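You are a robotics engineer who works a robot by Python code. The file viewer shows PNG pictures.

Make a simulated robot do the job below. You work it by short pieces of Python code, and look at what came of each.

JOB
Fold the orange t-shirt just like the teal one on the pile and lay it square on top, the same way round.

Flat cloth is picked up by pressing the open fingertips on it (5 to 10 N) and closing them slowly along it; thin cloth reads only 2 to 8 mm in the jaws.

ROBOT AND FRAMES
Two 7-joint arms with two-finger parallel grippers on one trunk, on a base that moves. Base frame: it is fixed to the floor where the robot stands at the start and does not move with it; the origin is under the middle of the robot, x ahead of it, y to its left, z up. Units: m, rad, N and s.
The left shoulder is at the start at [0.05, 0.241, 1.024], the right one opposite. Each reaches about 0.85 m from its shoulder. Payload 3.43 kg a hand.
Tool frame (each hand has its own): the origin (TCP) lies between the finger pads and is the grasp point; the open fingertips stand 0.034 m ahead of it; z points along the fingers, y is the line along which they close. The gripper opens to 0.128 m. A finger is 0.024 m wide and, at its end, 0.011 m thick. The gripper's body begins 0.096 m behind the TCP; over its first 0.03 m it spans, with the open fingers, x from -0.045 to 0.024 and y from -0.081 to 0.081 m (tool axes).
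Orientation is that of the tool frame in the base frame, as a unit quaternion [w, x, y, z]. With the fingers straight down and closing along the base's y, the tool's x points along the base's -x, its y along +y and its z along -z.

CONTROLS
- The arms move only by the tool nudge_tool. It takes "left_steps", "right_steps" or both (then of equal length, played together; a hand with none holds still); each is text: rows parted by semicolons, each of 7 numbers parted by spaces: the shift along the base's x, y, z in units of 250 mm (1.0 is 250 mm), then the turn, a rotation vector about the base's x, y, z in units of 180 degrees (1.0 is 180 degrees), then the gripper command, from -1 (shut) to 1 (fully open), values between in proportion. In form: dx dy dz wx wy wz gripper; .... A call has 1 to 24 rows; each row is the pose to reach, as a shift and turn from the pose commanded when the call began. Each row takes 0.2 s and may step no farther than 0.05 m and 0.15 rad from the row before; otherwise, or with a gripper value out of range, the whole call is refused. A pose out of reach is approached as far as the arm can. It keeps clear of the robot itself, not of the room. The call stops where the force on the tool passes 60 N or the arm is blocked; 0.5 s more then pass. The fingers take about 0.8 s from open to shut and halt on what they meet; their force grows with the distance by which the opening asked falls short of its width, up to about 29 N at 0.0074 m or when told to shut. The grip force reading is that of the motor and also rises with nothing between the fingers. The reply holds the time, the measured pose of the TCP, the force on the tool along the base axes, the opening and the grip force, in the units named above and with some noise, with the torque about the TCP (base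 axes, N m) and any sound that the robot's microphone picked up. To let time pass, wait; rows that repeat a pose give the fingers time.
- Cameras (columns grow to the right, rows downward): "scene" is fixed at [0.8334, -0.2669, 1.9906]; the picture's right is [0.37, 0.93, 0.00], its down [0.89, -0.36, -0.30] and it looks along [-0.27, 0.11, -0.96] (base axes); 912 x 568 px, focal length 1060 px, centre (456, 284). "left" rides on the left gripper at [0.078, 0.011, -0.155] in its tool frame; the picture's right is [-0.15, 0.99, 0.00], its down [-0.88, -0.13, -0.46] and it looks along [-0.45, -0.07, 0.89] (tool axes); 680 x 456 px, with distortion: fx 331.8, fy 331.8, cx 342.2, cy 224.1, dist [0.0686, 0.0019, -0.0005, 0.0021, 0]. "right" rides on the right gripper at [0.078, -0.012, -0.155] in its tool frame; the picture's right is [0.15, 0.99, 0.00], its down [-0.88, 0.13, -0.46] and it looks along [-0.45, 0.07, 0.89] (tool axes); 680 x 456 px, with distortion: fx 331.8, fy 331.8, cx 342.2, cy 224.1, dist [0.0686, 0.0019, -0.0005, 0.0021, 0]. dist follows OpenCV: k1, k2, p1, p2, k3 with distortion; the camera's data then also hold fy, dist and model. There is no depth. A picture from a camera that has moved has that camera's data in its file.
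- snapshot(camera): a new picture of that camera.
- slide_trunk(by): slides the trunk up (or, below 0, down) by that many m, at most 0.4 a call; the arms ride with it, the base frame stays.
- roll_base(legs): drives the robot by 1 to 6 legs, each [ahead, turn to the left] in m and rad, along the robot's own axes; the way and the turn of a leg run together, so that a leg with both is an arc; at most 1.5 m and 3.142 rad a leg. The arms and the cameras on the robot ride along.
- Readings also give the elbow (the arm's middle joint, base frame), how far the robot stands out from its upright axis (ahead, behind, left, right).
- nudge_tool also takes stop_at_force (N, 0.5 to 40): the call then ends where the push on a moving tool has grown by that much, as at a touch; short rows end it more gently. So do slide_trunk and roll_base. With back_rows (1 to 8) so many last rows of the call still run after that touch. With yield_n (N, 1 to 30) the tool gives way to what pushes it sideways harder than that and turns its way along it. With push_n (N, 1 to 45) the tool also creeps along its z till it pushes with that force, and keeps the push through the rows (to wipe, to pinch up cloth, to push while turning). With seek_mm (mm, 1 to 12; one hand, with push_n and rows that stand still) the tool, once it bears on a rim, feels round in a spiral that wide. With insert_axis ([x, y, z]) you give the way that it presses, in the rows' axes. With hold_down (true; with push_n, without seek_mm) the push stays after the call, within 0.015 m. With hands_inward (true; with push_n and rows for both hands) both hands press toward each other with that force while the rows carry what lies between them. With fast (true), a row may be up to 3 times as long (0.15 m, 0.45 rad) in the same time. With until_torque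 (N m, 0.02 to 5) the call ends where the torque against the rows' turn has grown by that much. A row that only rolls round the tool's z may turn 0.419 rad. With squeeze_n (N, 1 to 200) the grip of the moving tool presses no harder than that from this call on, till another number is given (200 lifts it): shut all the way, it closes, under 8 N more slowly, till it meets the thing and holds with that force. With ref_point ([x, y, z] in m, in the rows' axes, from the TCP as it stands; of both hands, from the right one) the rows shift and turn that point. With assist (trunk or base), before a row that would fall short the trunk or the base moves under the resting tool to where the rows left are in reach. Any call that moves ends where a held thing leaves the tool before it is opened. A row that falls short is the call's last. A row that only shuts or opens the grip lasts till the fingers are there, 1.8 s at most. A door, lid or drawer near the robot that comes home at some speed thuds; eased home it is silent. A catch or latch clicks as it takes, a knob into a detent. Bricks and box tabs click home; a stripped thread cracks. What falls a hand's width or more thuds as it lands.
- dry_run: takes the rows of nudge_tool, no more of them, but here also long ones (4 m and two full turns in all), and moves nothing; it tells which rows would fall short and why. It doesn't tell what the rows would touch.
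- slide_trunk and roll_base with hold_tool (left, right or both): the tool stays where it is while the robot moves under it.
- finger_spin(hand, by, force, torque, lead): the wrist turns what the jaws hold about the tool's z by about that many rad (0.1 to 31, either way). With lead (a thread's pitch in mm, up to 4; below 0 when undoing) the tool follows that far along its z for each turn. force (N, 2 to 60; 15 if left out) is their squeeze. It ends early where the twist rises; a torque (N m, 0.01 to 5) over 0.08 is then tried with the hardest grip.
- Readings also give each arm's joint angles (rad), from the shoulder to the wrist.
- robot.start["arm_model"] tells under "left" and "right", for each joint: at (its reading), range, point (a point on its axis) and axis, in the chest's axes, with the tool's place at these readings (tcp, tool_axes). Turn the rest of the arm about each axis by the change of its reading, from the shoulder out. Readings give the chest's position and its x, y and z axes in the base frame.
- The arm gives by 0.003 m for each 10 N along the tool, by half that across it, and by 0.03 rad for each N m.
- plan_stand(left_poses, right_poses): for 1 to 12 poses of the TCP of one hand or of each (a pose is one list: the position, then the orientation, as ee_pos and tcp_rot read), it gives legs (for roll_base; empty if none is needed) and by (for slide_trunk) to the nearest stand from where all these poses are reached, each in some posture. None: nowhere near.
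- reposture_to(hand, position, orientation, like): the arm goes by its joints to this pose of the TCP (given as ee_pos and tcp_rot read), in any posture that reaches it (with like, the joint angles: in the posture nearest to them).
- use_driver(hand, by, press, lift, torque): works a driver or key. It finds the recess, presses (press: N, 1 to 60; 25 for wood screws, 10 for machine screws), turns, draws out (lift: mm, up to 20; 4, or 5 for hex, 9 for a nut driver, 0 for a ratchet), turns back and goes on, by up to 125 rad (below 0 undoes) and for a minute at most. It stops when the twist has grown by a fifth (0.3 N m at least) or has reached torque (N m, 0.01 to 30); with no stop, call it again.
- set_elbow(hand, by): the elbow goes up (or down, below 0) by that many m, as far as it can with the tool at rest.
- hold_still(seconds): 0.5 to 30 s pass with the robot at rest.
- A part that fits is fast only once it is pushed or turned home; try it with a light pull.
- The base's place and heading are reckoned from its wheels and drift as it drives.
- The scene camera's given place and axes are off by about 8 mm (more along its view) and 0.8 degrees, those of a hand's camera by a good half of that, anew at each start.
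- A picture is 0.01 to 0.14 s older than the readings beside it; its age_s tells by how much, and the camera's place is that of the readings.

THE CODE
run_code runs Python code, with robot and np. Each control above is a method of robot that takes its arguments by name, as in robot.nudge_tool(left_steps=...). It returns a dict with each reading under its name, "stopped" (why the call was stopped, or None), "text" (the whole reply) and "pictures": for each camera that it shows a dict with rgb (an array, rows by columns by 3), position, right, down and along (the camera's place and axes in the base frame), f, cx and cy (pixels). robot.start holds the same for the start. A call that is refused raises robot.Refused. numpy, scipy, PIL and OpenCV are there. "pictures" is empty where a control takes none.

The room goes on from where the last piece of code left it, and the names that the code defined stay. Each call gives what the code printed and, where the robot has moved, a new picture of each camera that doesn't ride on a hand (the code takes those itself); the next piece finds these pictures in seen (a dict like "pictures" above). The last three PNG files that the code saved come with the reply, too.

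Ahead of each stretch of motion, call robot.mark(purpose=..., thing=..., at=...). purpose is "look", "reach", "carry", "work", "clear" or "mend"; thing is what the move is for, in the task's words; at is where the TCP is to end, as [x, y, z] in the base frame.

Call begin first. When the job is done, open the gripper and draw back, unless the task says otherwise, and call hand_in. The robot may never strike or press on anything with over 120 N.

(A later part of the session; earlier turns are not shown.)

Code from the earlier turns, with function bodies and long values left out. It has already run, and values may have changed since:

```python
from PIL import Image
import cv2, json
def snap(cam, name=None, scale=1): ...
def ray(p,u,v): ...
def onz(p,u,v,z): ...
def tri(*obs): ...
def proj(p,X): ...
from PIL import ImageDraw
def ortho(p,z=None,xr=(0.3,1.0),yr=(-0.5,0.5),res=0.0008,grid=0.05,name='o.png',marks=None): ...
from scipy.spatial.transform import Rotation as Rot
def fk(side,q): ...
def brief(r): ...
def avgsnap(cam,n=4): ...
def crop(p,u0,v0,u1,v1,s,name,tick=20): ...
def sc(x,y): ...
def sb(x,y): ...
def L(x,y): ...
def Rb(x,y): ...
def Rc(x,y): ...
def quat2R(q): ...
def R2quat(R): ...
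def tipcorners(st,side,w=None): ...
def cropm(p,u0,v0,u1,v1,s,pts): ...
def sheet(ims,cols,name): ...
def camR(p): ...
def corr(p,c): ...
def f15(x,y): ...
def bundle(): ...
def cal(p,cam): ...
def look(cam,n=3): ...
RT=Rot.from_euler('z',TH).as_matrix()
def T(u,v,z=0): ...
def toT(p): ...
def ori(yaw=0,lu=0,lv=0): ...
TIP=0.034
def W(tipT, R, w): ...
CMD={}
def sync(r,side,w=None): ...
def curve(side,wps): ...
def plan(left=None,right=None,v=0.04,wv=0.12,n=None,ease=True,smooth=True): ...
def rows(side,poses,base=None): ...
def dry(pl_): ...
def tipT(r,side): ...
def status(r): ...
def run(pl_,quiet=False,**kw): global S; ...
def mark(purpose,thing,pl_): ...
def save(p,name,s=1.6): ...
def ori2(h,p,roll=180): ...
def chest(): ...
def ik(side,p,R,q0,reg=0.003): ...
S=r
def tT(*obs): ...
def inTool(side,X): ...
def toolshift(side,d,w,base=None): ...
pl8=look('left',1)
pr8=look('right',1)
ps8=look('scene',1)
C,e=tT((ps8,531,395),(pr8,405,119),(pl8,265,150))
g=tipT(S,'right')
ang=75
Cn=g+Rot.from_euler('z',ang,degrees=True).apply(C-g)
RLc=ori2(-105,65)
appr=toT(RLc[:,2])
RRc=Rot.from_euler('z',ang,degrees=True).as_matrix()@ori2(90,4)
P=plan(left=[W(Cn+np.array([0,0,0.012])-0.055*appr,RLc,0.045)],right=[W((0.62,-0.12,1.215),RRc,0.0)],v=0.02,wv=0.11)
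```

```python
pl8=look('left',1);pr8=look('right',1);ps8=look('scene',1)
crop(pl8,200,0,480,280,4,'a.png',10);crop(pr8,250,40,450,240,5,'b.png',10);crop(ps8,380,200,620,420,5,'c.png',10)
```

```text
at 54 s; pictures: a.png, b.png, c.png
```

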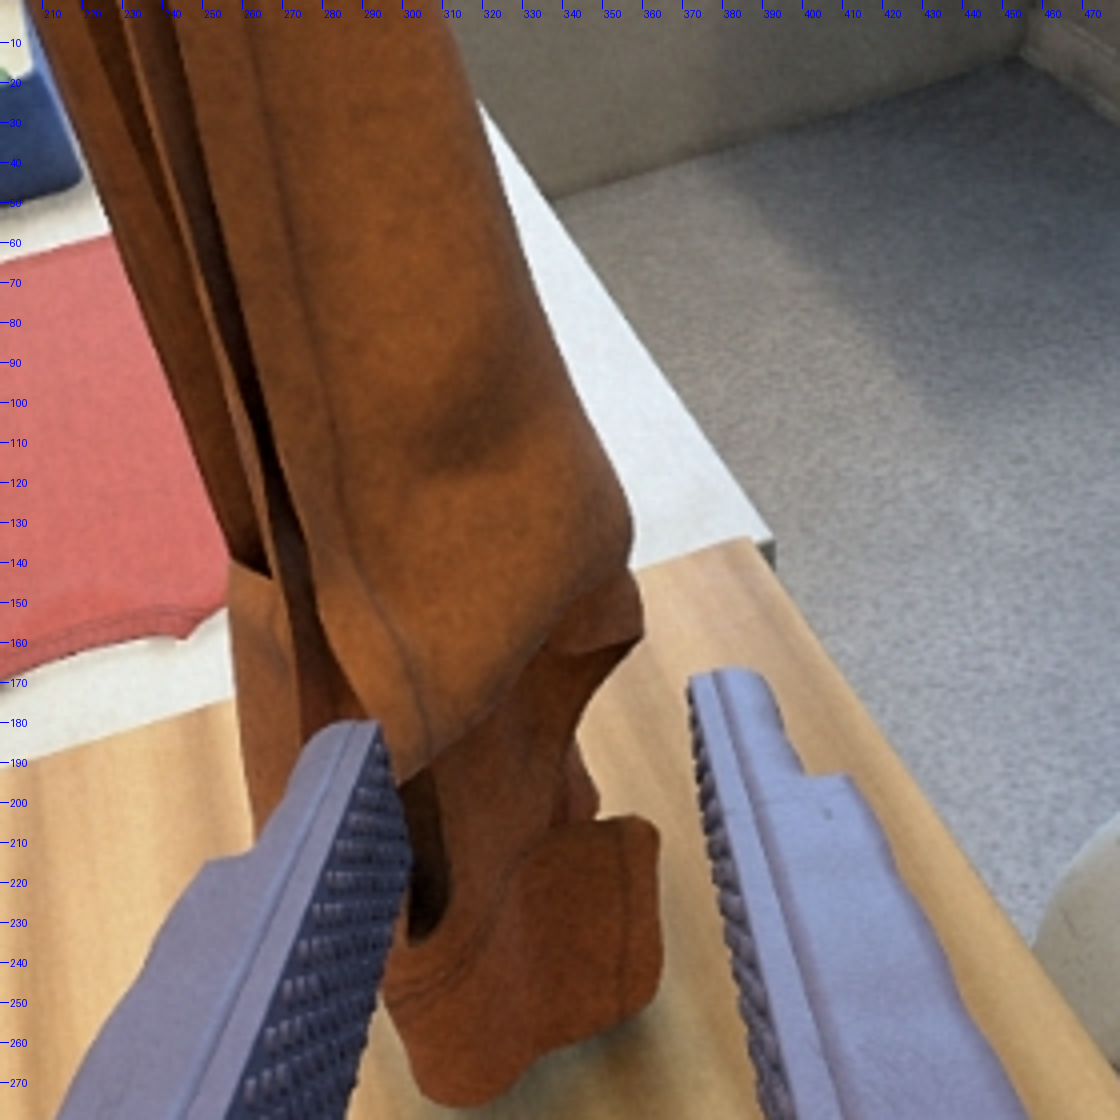

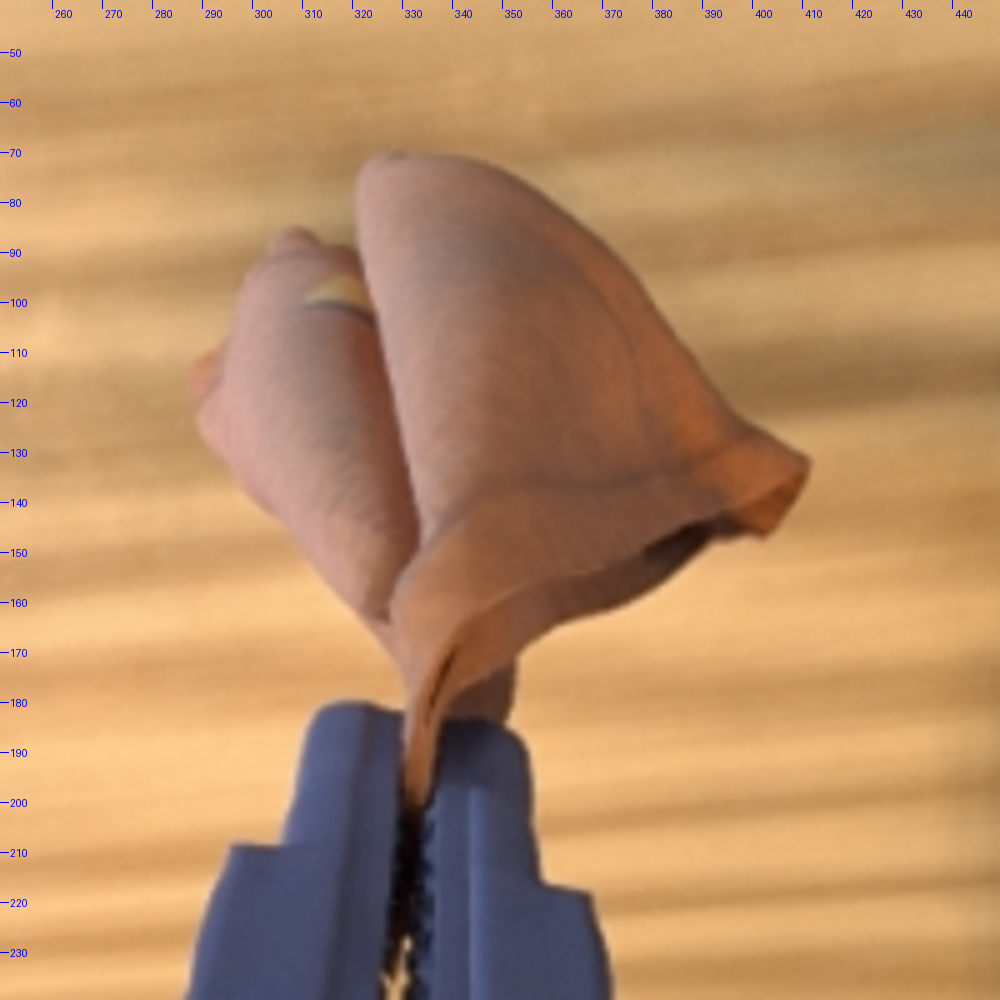

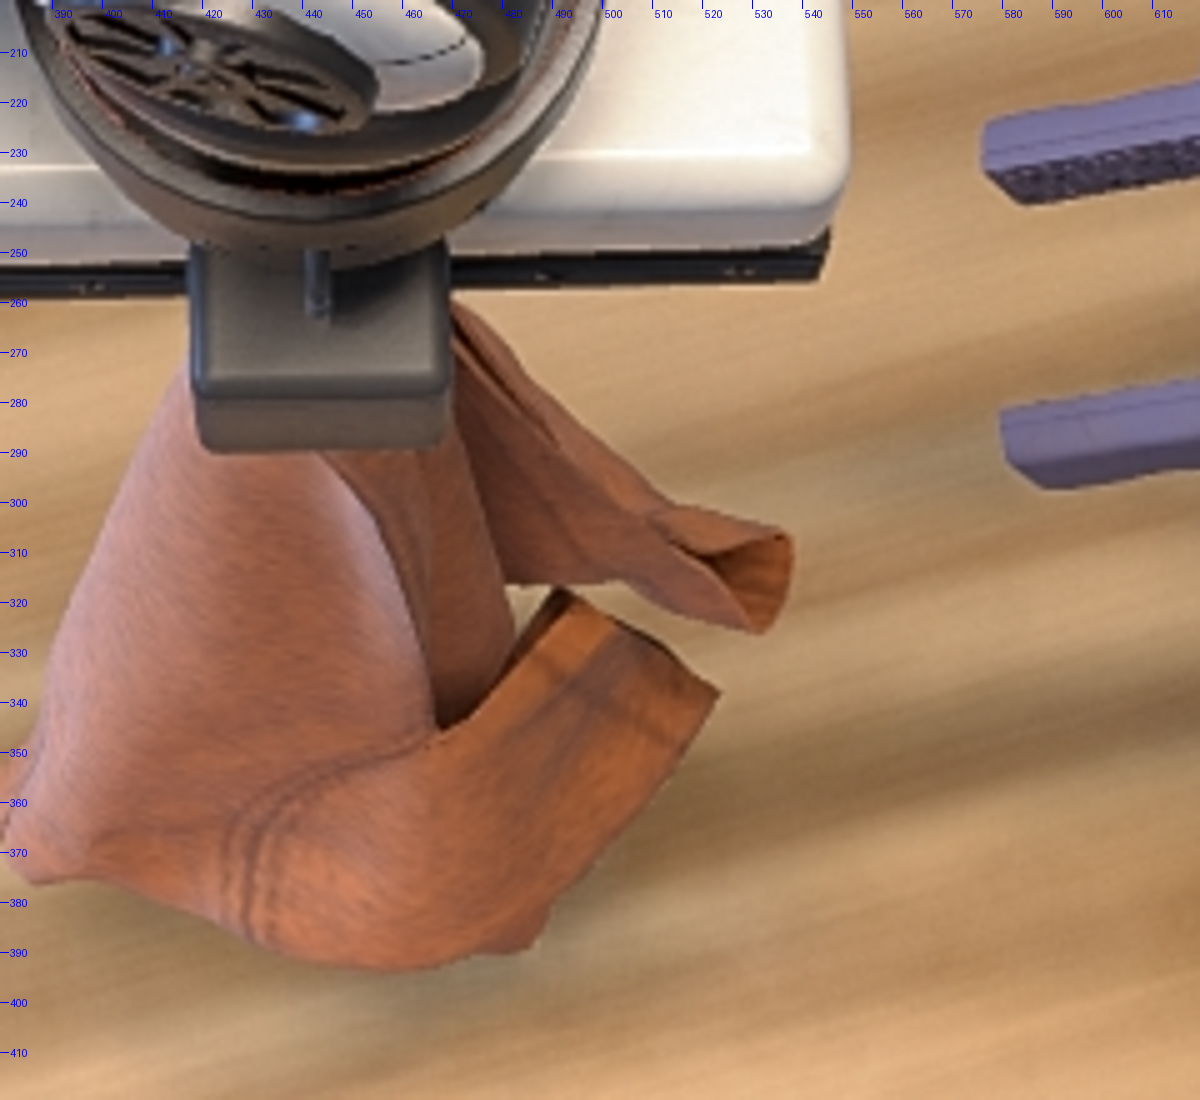

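```python
pr9=look('right',1);ps9=look('scene',1);pl9=look('left',1)
sheet([cropm(ps8,490,280,560,350,7,[]),cropm(ps9,490,280,560,350,7,[]),cropm(pr8,360,100,430,170,7,[]),cropm(pr9,360,100,430,170,7,[])],2,'a.png')
for a,b in [((538,307),(411.5,131.5)),((532,326),(403,147))]:
    X,e=tri((ps8,*a),(pr8,*b)); print(toT(X),inTool('left',X),np.round(e,4),proj(pl8,X))
X,e=tri((ps8,523.5,338),(pl8,303,236)); print('sleeve',toT(X),inTool('left',X),e)
X,e=tri((pr8,330,70),(pl8,358,135)); print('bulge',toT(X),inTool('left',X),e)
```

```text
[ 0.6182 -0.0261  1.0009] [-0.0217 -0.0334  0.0533] [0.0005 0.0005] [299.9272 199.9912]
[ 0.6349 -0.0373  1.0022] [-0.0176 -0.0524  0.0586] [0.0002 0.0002] [276.2825 195.8886]
sleeve [ 0.6284 -0.04    0.9374] [-0.0745 -0.0471  0.09  ] [0.0015469493739031636, 0.0015469493739031167]
bulge [ 0.5408 -0.115   0.9727] [-0.0027  0.0186  0.1611] [0.0006406689117149754, 0.0006406689117149484]
at 54 s; pictures: a.png
```

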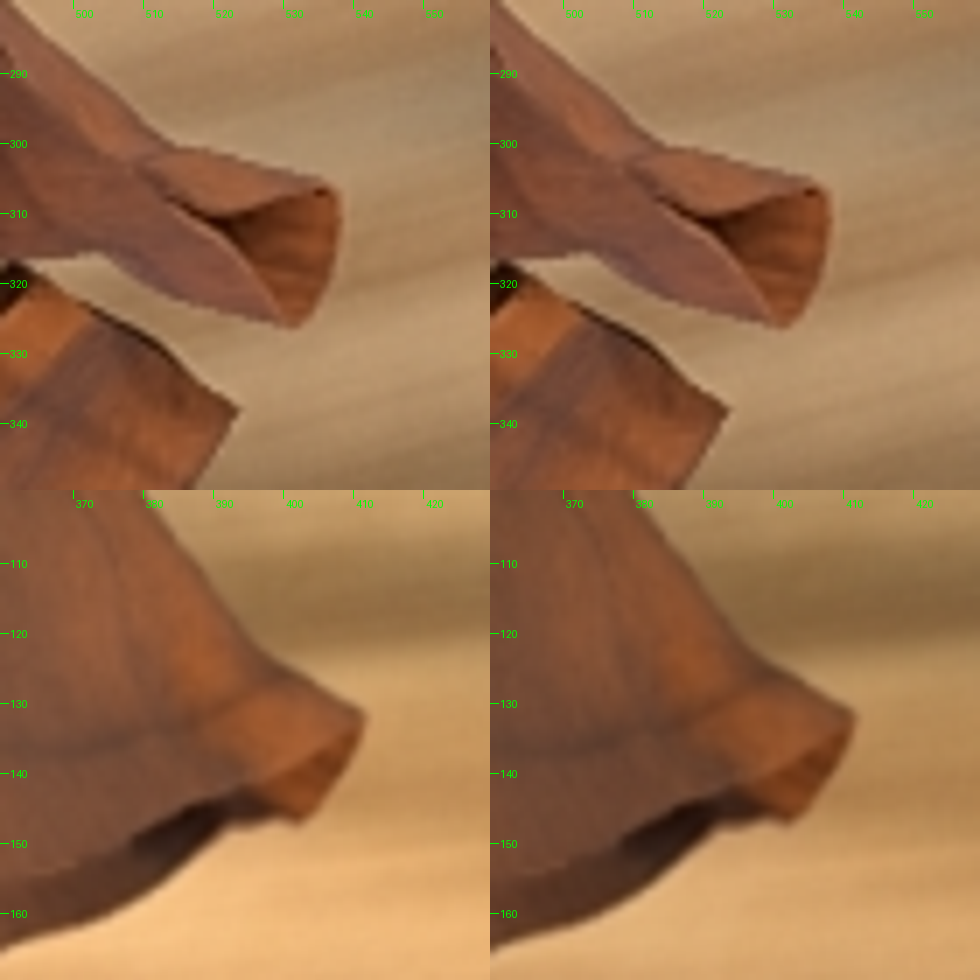

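```python
RLc=ori2(-122,68); appr=toT(RLc[:,2]); upx=toT(RLc[:,0])
C=np.array([0.6265,-0.0315,1.001])
P=plan(left=[W(C+0.011*upx-0.025*appr,RLc,0.05),W(C+0.011*upx+0.022*appr,RLc,0.05)],v=0.018,wv=0.1)
mark('reach','first hem corner of the orange t-shirt',P)
r=run(P)
pl8=look('left',1);pr8=look('right',1)
crop(pl8,230,60,430,280,5,'a.png',10);crop(pr8,300,60,480,220,5,'b.png',10)
```

```text
t 55.9 stopped None chest z 1.1437
  left tip [ 0.6136 -0.0525  1.0031] err [ 0.0002 -0.0003  0.0001] F [2.2, -1.1, 0.0] w 0.0506 g 0.1 q [1.66, 0.604, -1.831, 1.463, -0.244, 1.234, -1.655] elb [0.573, 0.307, 1.162]
  right tip [ 0.6206 -0.1201  1.2148] err [ 0.0006 -0.0003 -0.0002] F [2.3, -1.0, -0.9] w 0.0027 g 29.2 q [2.416, 0.291, -1.747, 1.201, -0.754, 1.944, -1.885] elb [0.43, -0.394, 1.367]
  >> left joints allow a turn about the tool's z of: [1.745, -5.061]
at 56 s; pictures: scene, a.png, b.png
```

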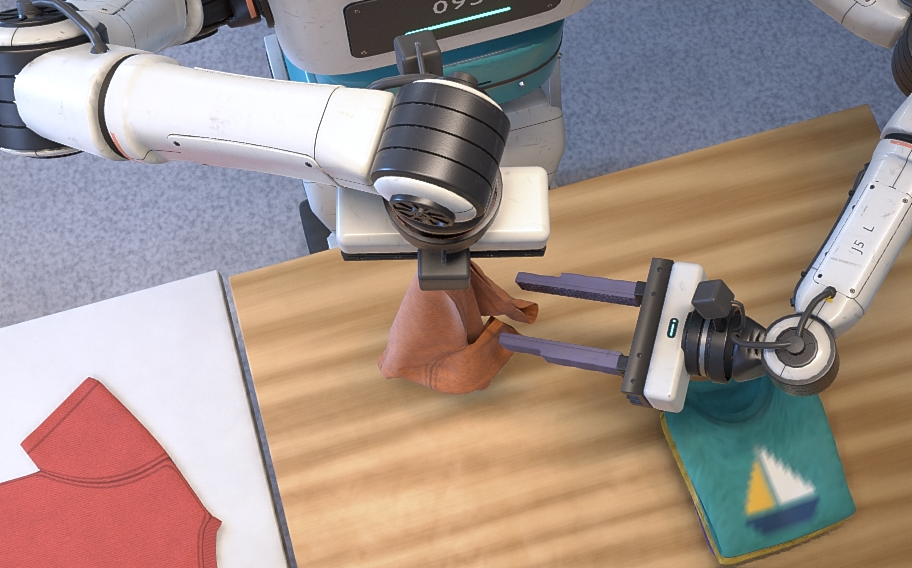

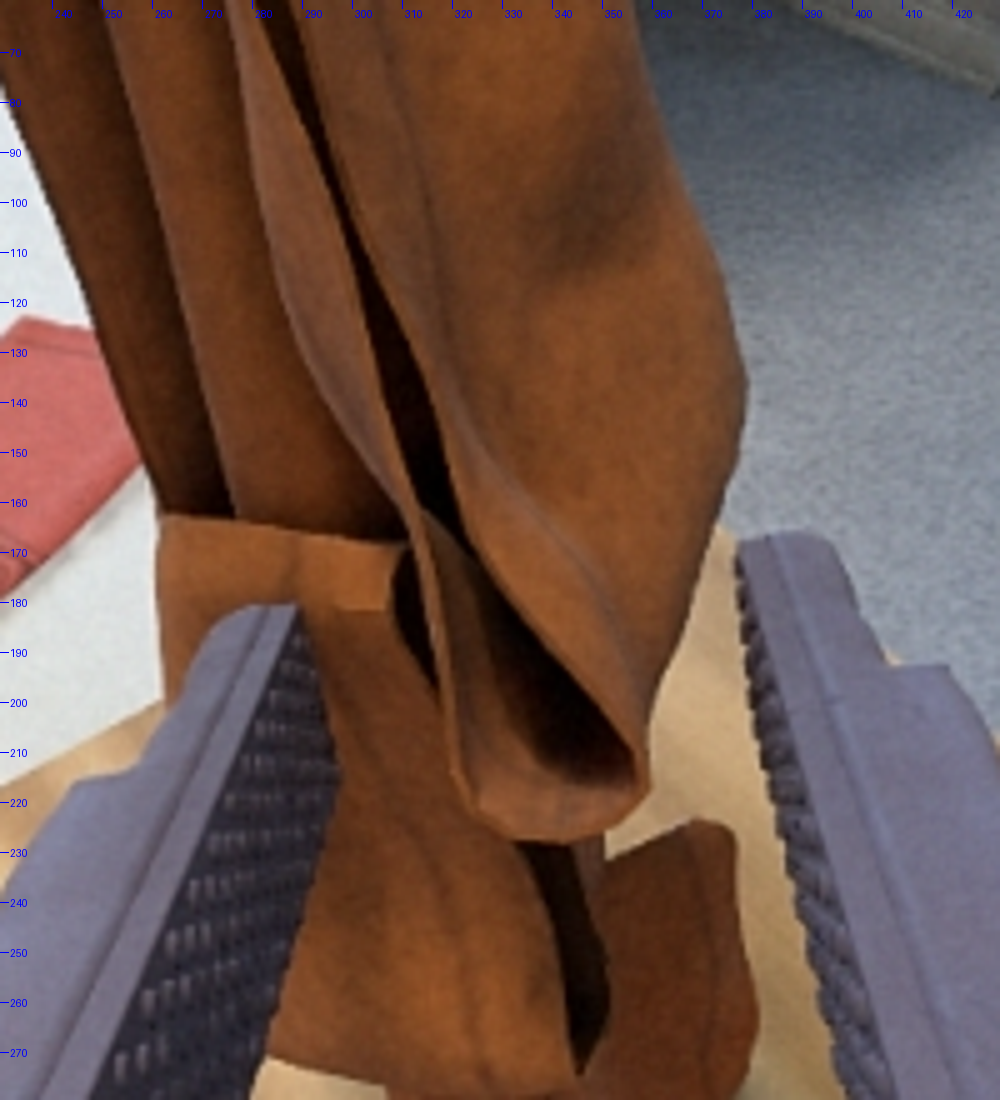

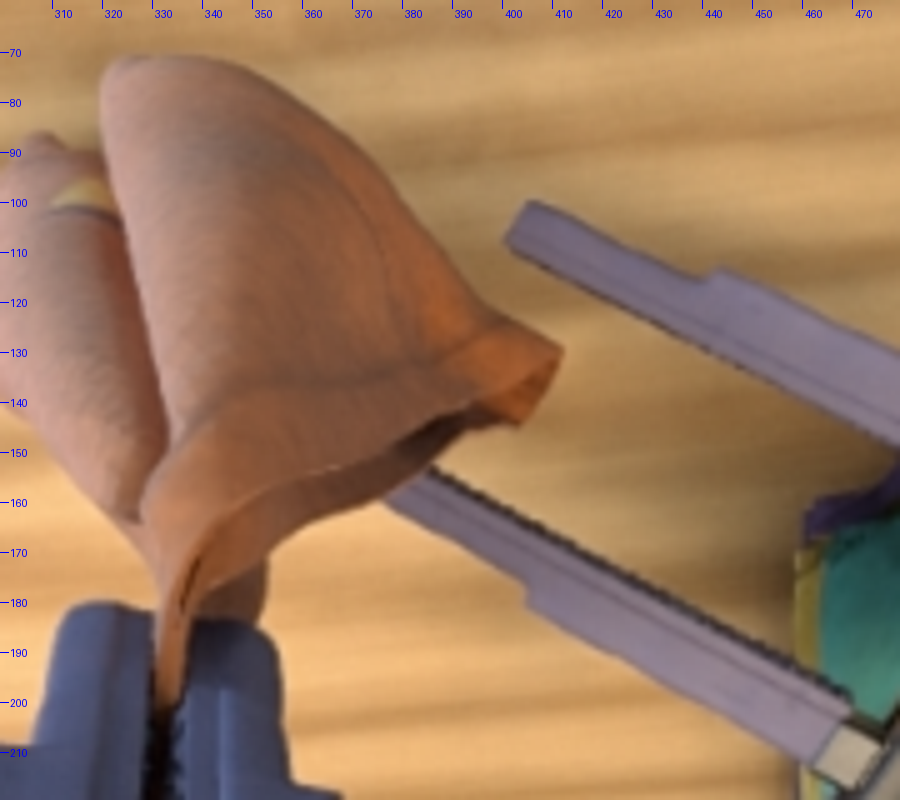

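```python
P={'left':[toolshift('left',(-0.001,0.002,0),0.0)]}
mark('reach','first hem corner of the orange t-shirt',P)
r=run(P)
V0=-0.132; HW=0.110
P=plan(left=[W((0.66,-0.01,1.10),ori2(-100,42),0.0),W((0.72,V0+HW,1.215),ori(90,20,-18),0.0)],
       right=[W((0.66,-0.185,1.215),ori(-55,8,12),0.0),W((0.72,V0-HW,1.215),ori(-90,20,18),0.0)],v=0.028,wv=0.11)
dd=[np.linalg.norm((a[0]+a[1][:,2]*TIP)-(b[0]+b[1][:,2]*TIP)) for a,b in zip(P['left'],P['right'])]; print(np.round(dd,3))
d=dry(P)
```

```text
t 57.0 stopped None chest z 1.1446
  left tip [ 0.6124 -0.0509  1.0026] err [ 0.0005 -0.0001  0.0005] F [2.9, -0.9, -0.2] w 0.0025 g 29.3 q [1.674, 0.607, -1.857, 1.47, -0.225, 1.229, -1.674] elb [0.573, 0.308, 1.166]
  right tip [ 0.6206 -0.1201  1.2148] err [ 0.0006 -0.0003 -0.0002] F [2.4, -0.9, -0.8] w 0.0027 g 29.0 q [2.414, 0.293, -1.749, 1.204, -0.754, 1.943, -1.885] elb [0.43, -0.394, 1.368]
  >> left joints allow a turn about the tool's z of: [1.745, -5.061]
[0.222 0.219 0.216 0.214 0.212 0.211 0.21  0.21  0.209 0.21  0.21  0.212
 0.213 0.216 0.218 0.22 ]
16 rows: every row is in reach
at 57 s; pictures: scene
```

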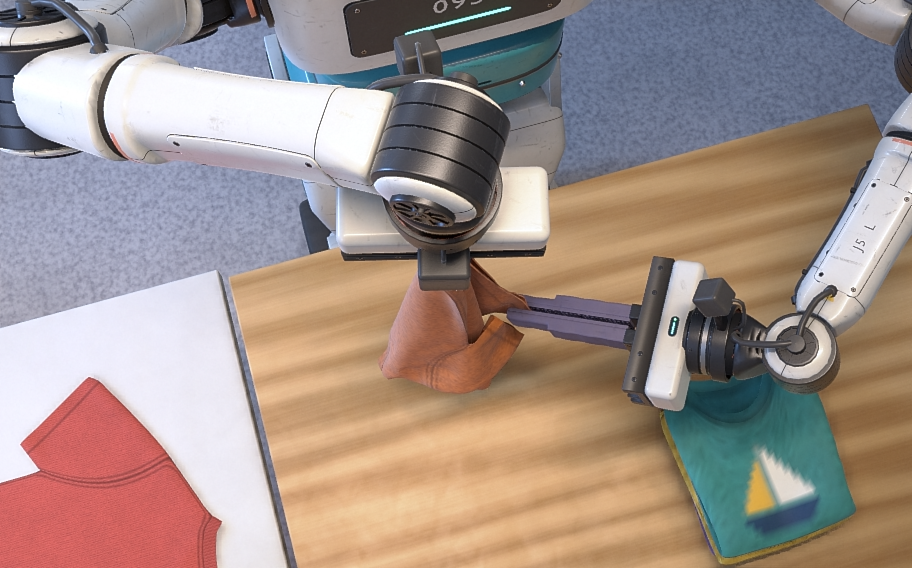

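```python
mark('work','orange t-shirt',P)
r=run(P)
pl8=look('left',1);pr8=look('right',1);save(pl8,'left.png',2);save(pr8,'right.png',2)
```

```text
t 61.4 stopped None chest z 1.1436
  left tip [ 0.7201 -0.0218  1.2157] err [0.     0.0002 0.0007] F [0.7, -1.2, -2.1] w 0.0025 g 28.3 q [2.616, 0.29, -2.091, 1.368, -0.668, 1.237, -0.686] elb [0.458, 0.232, 1.4]
  right tip [ 0.72   -0.2416  1.2151] err [0.0001 0.0004 0.0002] F [1.3, 0.6, -2.7] w 0.0027 g 28.7 q [2.562, 0.768, -2.005, 1.457, -0.881, 1.477, -0.916] elb [0.348, -0.517, 1.336]
  >> left joints allow a turn about the tool's z of: [2.443, -4.014]
  >> right joints allow a turn about the tool's z of: [4.189, -2.094]
at 62 s; pictures: scene, left.png, right.png
```

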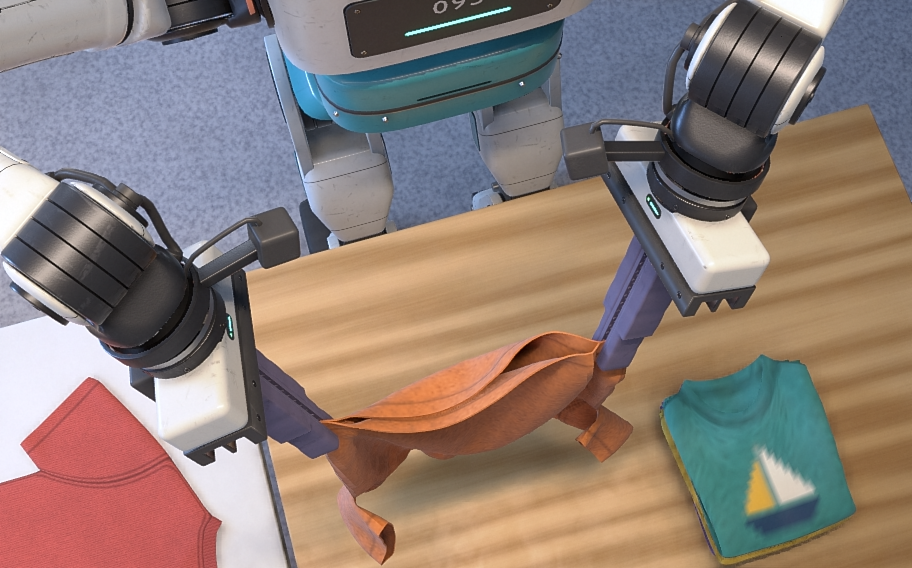

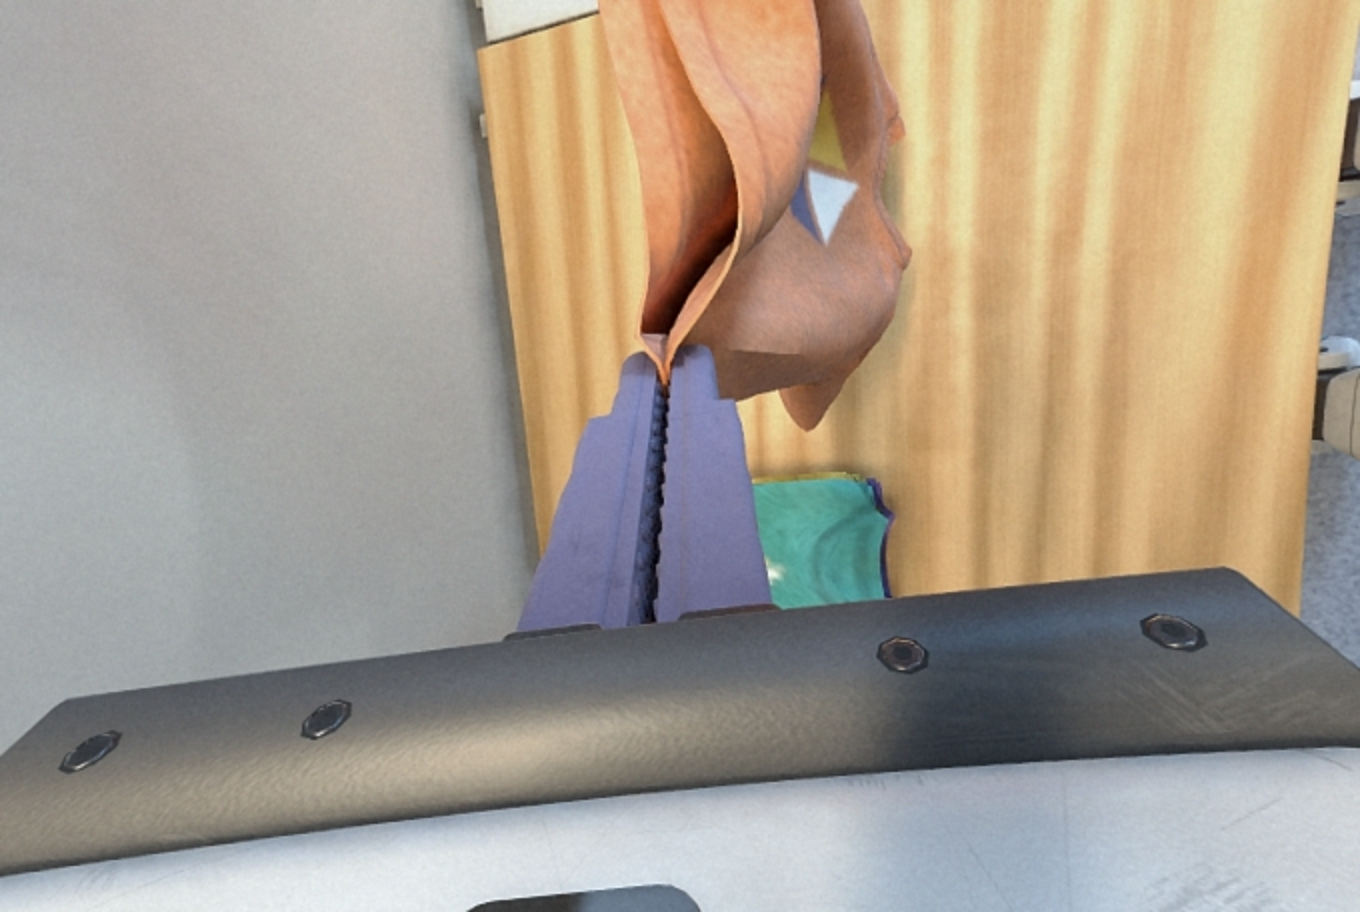

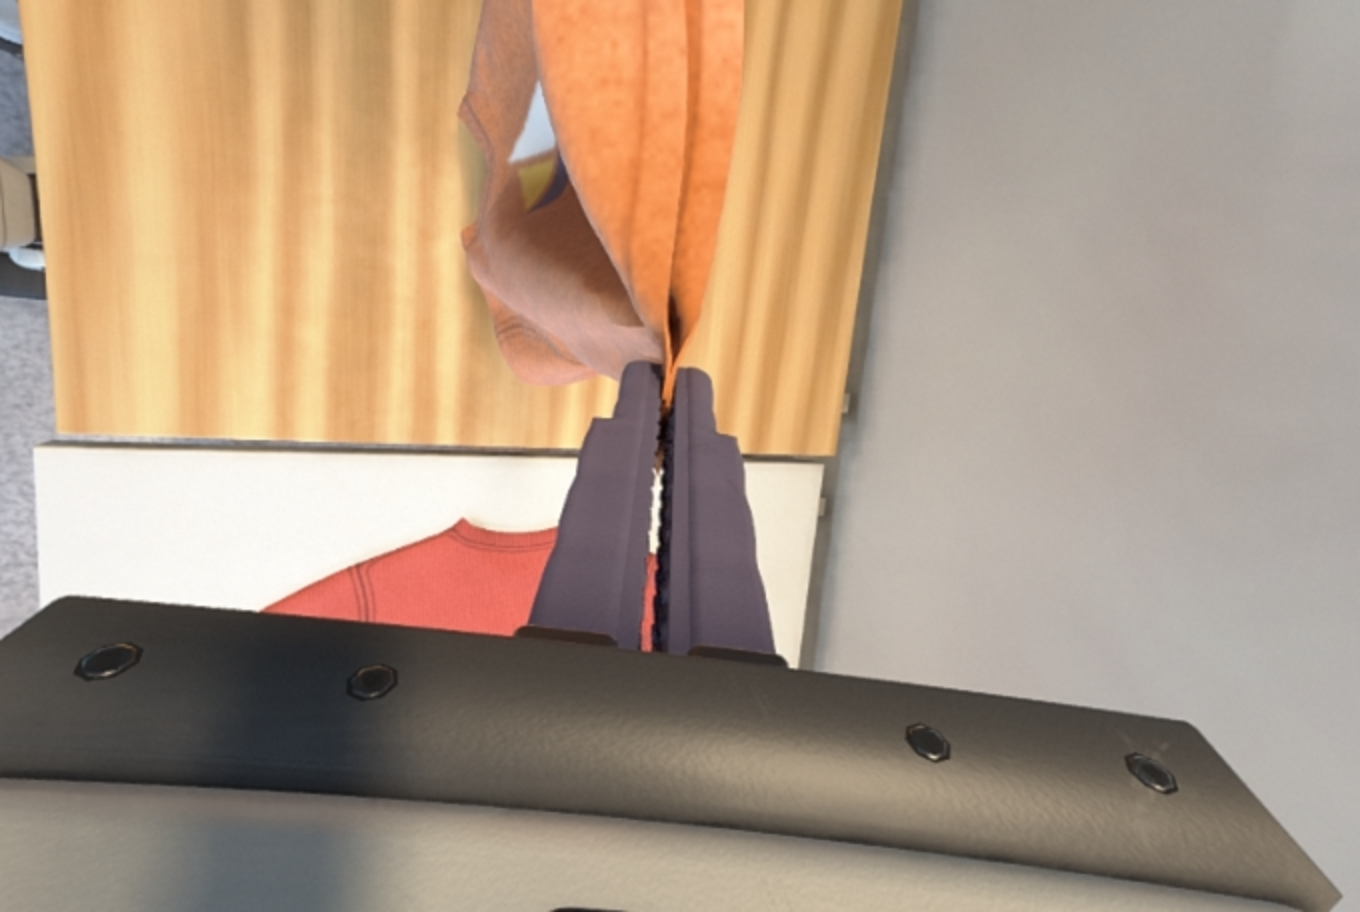

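```python
pl8=look('left',1);pr8=look('right',1)
print(tT((pl8,451.5,66),(pr8,231,118)),tT((pl8,455,129),(pr8,230,55)))
HW=0.115
def both(u,z,lu,lv=18,w=0.0,hw=None):
    hw=hw or HW
    return W((u,V0+hw,z),ori(90,lu,-lv),w),W((u,V0-hw,z),ori(-90,lu,lv),w)
way=[both(0.93,1.19,42)]
P1=plan(left=[a for a,b in way],right=[b for a,b in way],v=0.025,wv=0.1)
d=dry(P1)
keep=dict(CMD)
way2=[both(0.93,1.19,42),both(0.84,1.13,38),both(0.70,1.0,28),both(0.56,0.865,14),both(0.50,0.815,6),both(0.458,0.795,3)]
Pall=plan(left=[a for a,b in way2],right=[b for a,b in way2],v=0.04,wv=0.1)
d=dry(Pall)
```

```text
(array([ 0.6827, -0.1652,  0.8639]), array([0.0019, 0.0019])) (array([ 0.6795, -0.0795,  0.8597]), array([0.0023, 0.0023]))
11 rows: every row is in reach
29 rows: right hand would fall short: row 22, 23, 24 (row 22: joint 4 at its end (1 is at the shoulder); short by 0.011 m and 0.017 rad; the last pose is in reach with the trunk moved by 0.05 m; with assist the robot looks for a place from which the rows are in reach)
at 64 s; pictures: scene
```

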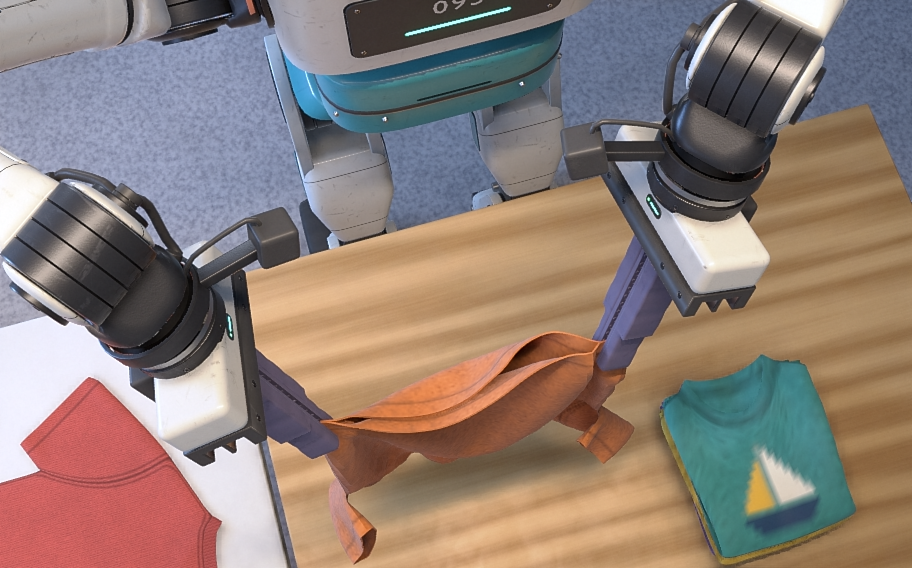

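```python
way1=[both(0.96,1.178,45)]
way2=[both(0.905,1.135,42),both(0.75,0.995,30,20),both(0.60,0.862,15,24),both(0.53,0.812,6,26),both(0.47,0.7925,0,26)]
Pall=plan(left=[a for a,b in way1+way2],right=[b for a,b in way1+way2],v=0.04,wv=0.1)
d=dry(Pall)
```

```text
33 rows: every row is in reach
at 64 s; pictures: scene
```

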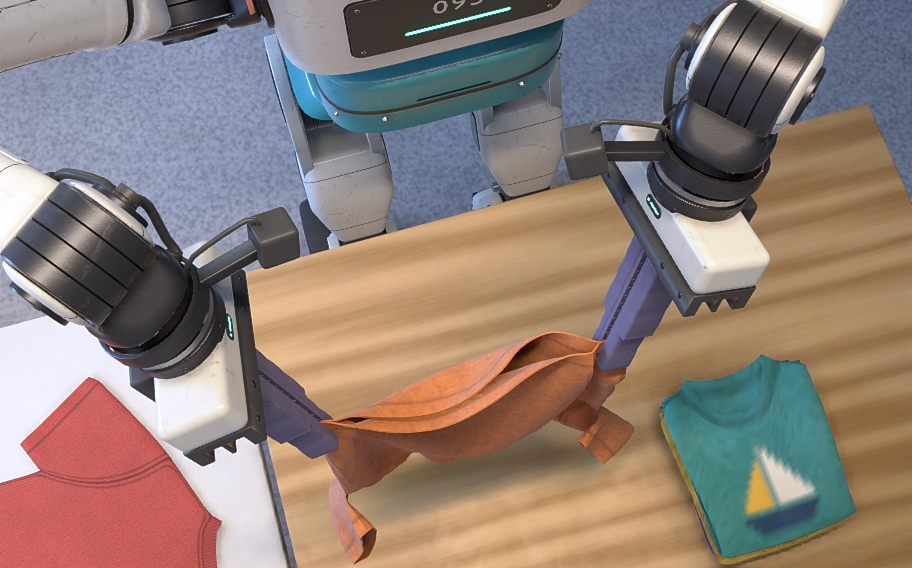

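```python
P1=plan(left=[a for a,b in way1],right=[b for a,b in way1],v=0.03,wv=0.1)
robot.mark(purpose='work',thing='orange t-shirt',at=[float(x) for x in way2[-1][0][0].round(3)])
r=run(P1,quiet=True)
way2[-1]=both(0.47,0.794,0,26)
P2=plan(left=[a for a,b in way2],right=[b for a,b in way2],v=0.037,wv=0.1); print(len(P2['left']))
r=run(P2)
pl8=look('left',1);pr8=look('right',1);save(pl8,'left.png',1.5);save(pr8,'right.png',1.5)
```

```text
21
t 71.9 stopped None chest z 1.1444
  left tip [ 0.4698 -0.0171  0.7945] err [ 0.     -0.0001  0.0004] F [1.2, -2.2, -2.1] w 0.0025 g 29.5 q [1.787, 0.529, -2.264, 2.423, -2.152, 0.635, 0.522] elb [0.577, 0.289, 1.191]
  right tip [ 0.4693 -0.2472  0.7942] err [-0.0006 -0.0001  0.0002] F [2.2, -0.5, -2.4] w 0.0027 g 28.5 q [1.792, 1.546, -2.283, 2.438, -1.62, 0.913, -0.787] elb [0.225, -0.611, 1.137]
  >> left joints allow a turn about the tool's z of: [4.189, -3.491]
  >> right joints allow a turn about the tool's z of: [3.665, -2.094]
at 72 s; pictures: scene, left.png, right.png
```

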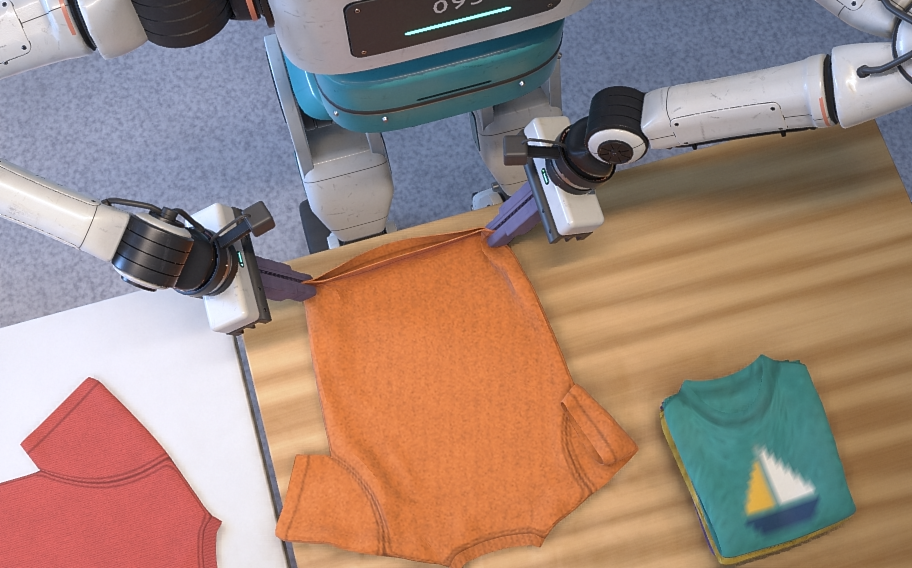

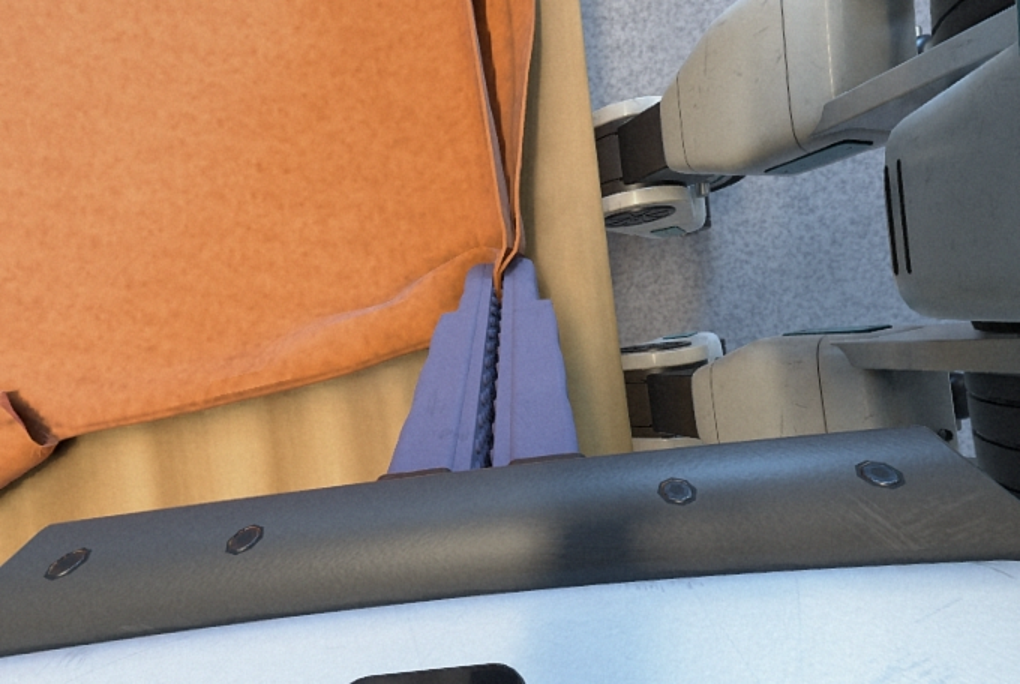

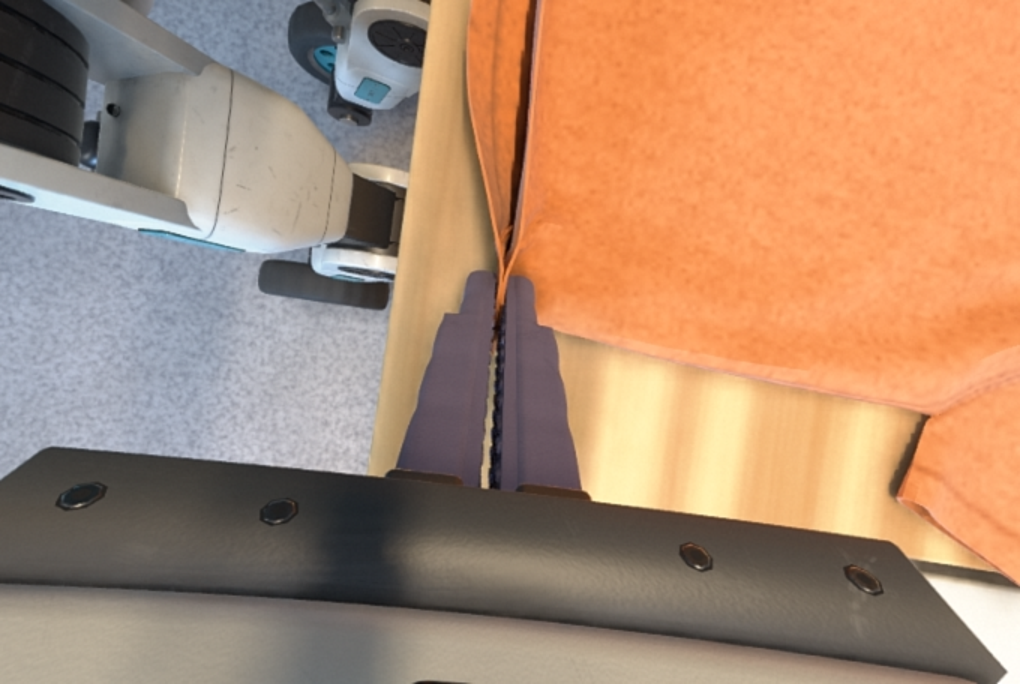

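```python
def orthoT(p,z=0.787,ur=(0.40,0.92),vr=(-0.40,0.30),res=0.0005,grid=0.02,name='o.png',marks=None,lines=None):
    us=np.arange(ur[1],ur[0],-res); vs=np.arange(vr[1],vr[0],-res)
    Vv,U=np.meshgrid(vs,us)
    Pp=np.stack([U,Vv,np.full_like(U,z)],-1)@RT.T
    uv=proj(p,Pp).astype(np.float32)
    im=cv2.remap(p['rgb'],uv[...,0],uv[...,1],cv2.INTER_CUBIC)
    I=Image.fromarray(im); d=ImageDraw.Draw(I,'RGBA')
    px=lambda m:((vr[1]-m[1])/res,(ur[1]-m[0])/res)
    if grid:
        for x in np.arange(np.ceil(ur[0]/grid)*grid,ur[1],grid):
            r=(ur[1]-x)/res; d.line([(0,r),(I.width,r)],fill=(0,0,0,35)); d.text((2,r-5),f'{x:.2f}',fill=(0,0,255,255))
        for y in np.arange(np.ceil(vr[0]/grid)*grid,vr[1],grid):
            c=(vr[1]-y)/res; d.line([(c,0),(c,I.height)],fill=(0,0,0,35)); d.text((c-12,I.height-12),f'{y:.2f}',fill=(0,0,255,255))
    for m in marks or []:
        c,r=px(m); d.ellipse([c-4,r-4,c+4,r+4],outline=(255,0,255,255),width=2)
    for l in lines or []: d.line([px(m) for m in l],fill=(0,0,255,255),width=1)
    if name: I.save(name)
    return I
ps10=look('scene',4)
orthoT(ps10)
crop(ps10,540,360,660,510,7,'a.png',10)
orthoT(ps10,z=0.836,ur=(0.68,0.92),vr=(0.06,0.30),res=0.0003,name='b.png')
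```

```text
at 72 s; pictures: o.png, a.png, b.png
```

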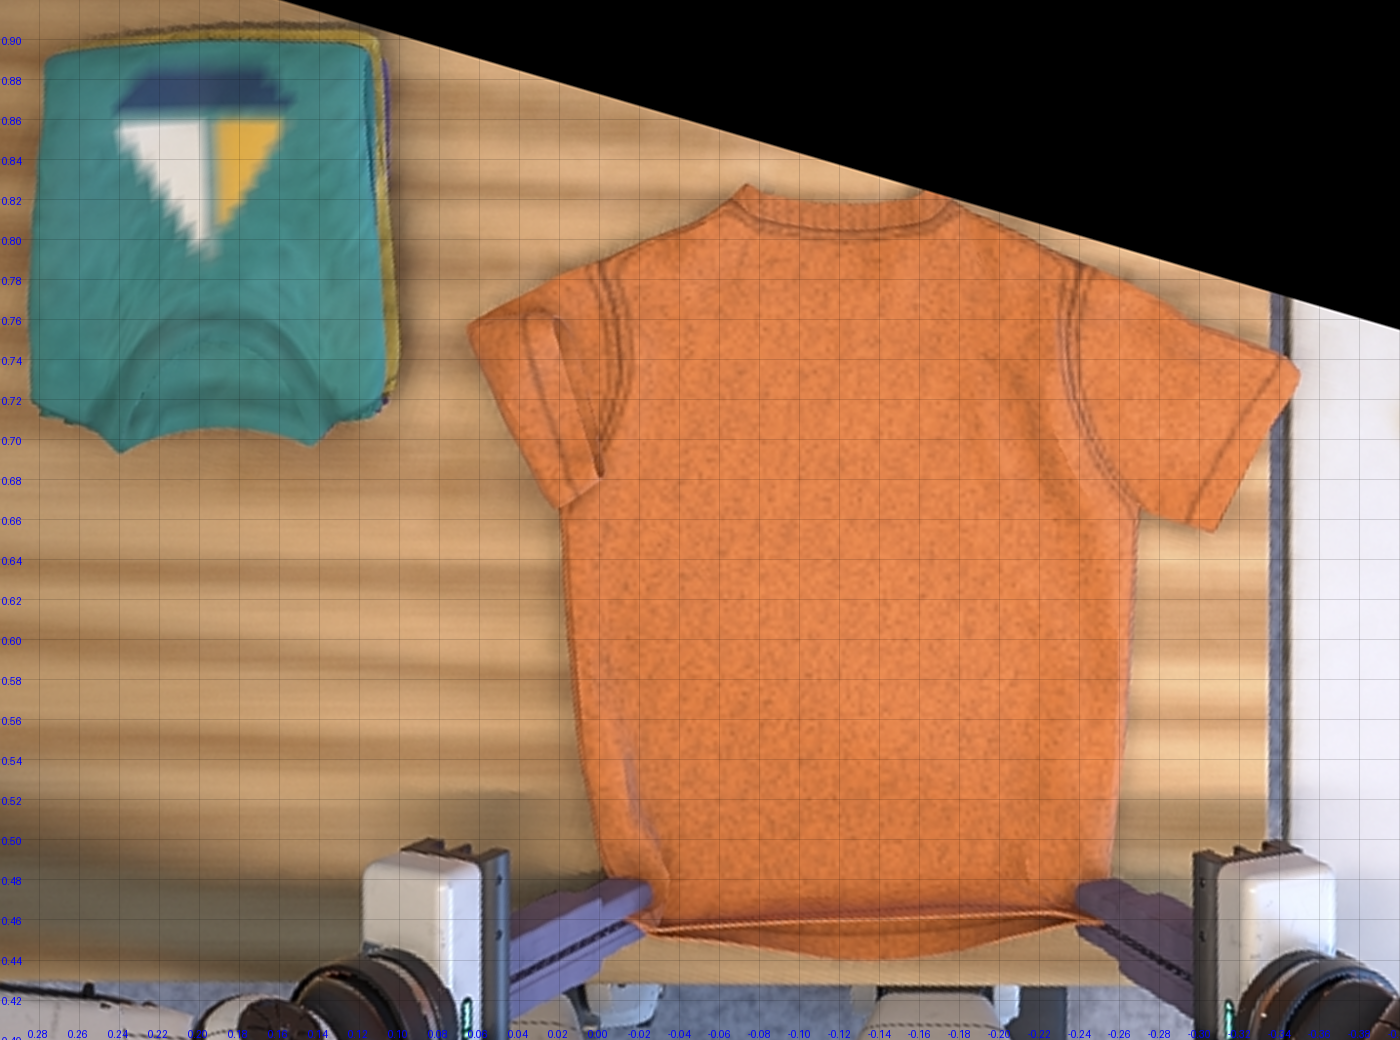

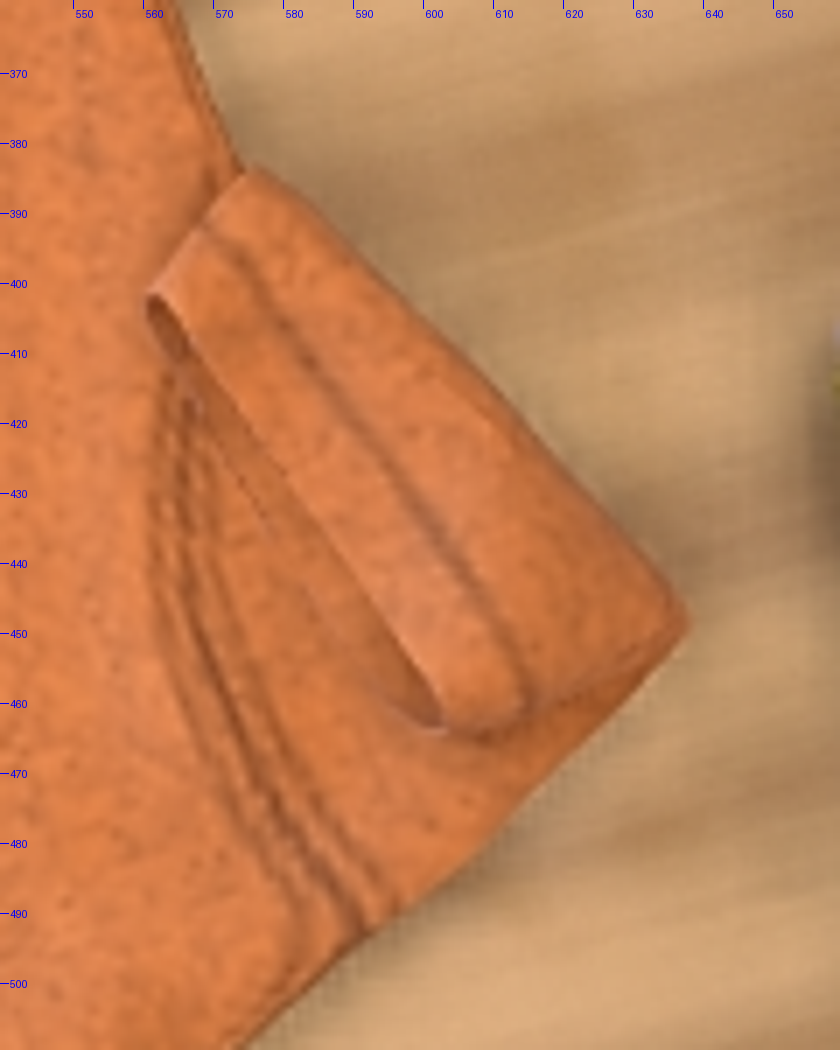

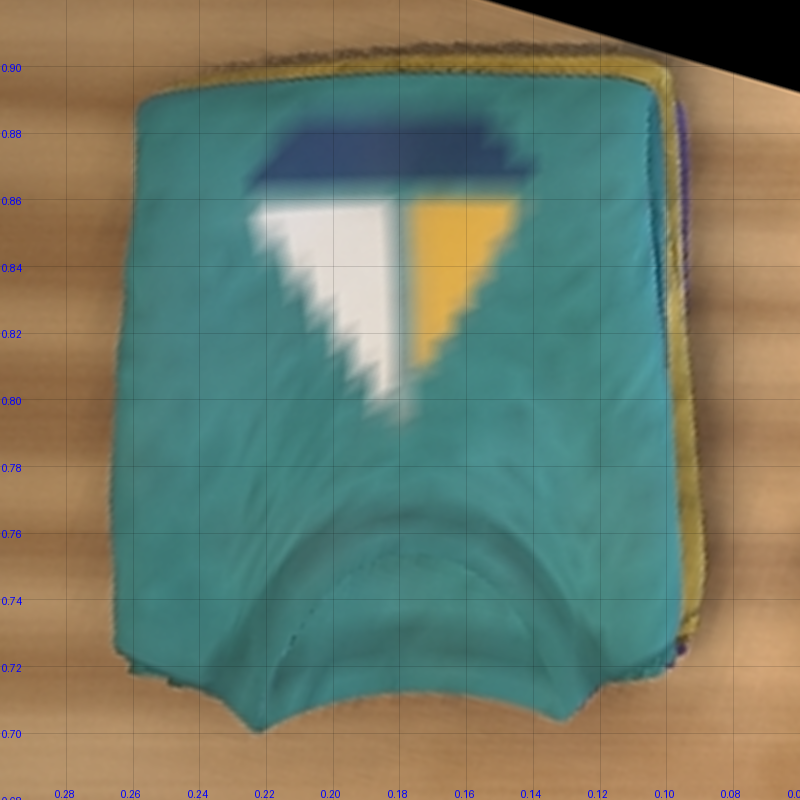

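```python
a,b=both(0.455,0.796,0,26,w=0.03); a2,b2=both(0.452,0.835,0,24,w=0.035)
wl=[a,a2,W((0.485,-0.005,0.84),ori(180,0,-5),0.035)]
wr=[b,b2,W((0.735,-0.045,0.855),ori(-180,5,30),0.04)]
Pa=plan(left=[a],right=[b],n=3,ease=False)
dry(Pa)
keep=dict(CMD); CMD['left']=a;CMD['right']=b
Pb=plan(left=wl[1:],right=wr[1:],v=0.035,wv=0.125)
CMD.update(keep)
dry({s:Pa[s]+Pb[s] for s in Pa})
```

```text
3 rows: every row is in reach
21 rows: left hand would fall short: row 6, 7, 8, 9, 10 (row 6: joint 4 at its end (1 is at the shoulder); short by 0.003 m and 0.105 rad; another posture of the arm reaches the last pose; with assist the robot looks for a place from which the rows are in reach)
right hand would fall short: row 5, 6, 7, 8 (row 5: joint 4 at its end (1 is at the shoulder); short by 0.024 m and 0.035 rad; another posture of the arm reaches the last pose; with assist the robot looks for a place from which the rows are in reach)
at 72 s; pictures: scene
```

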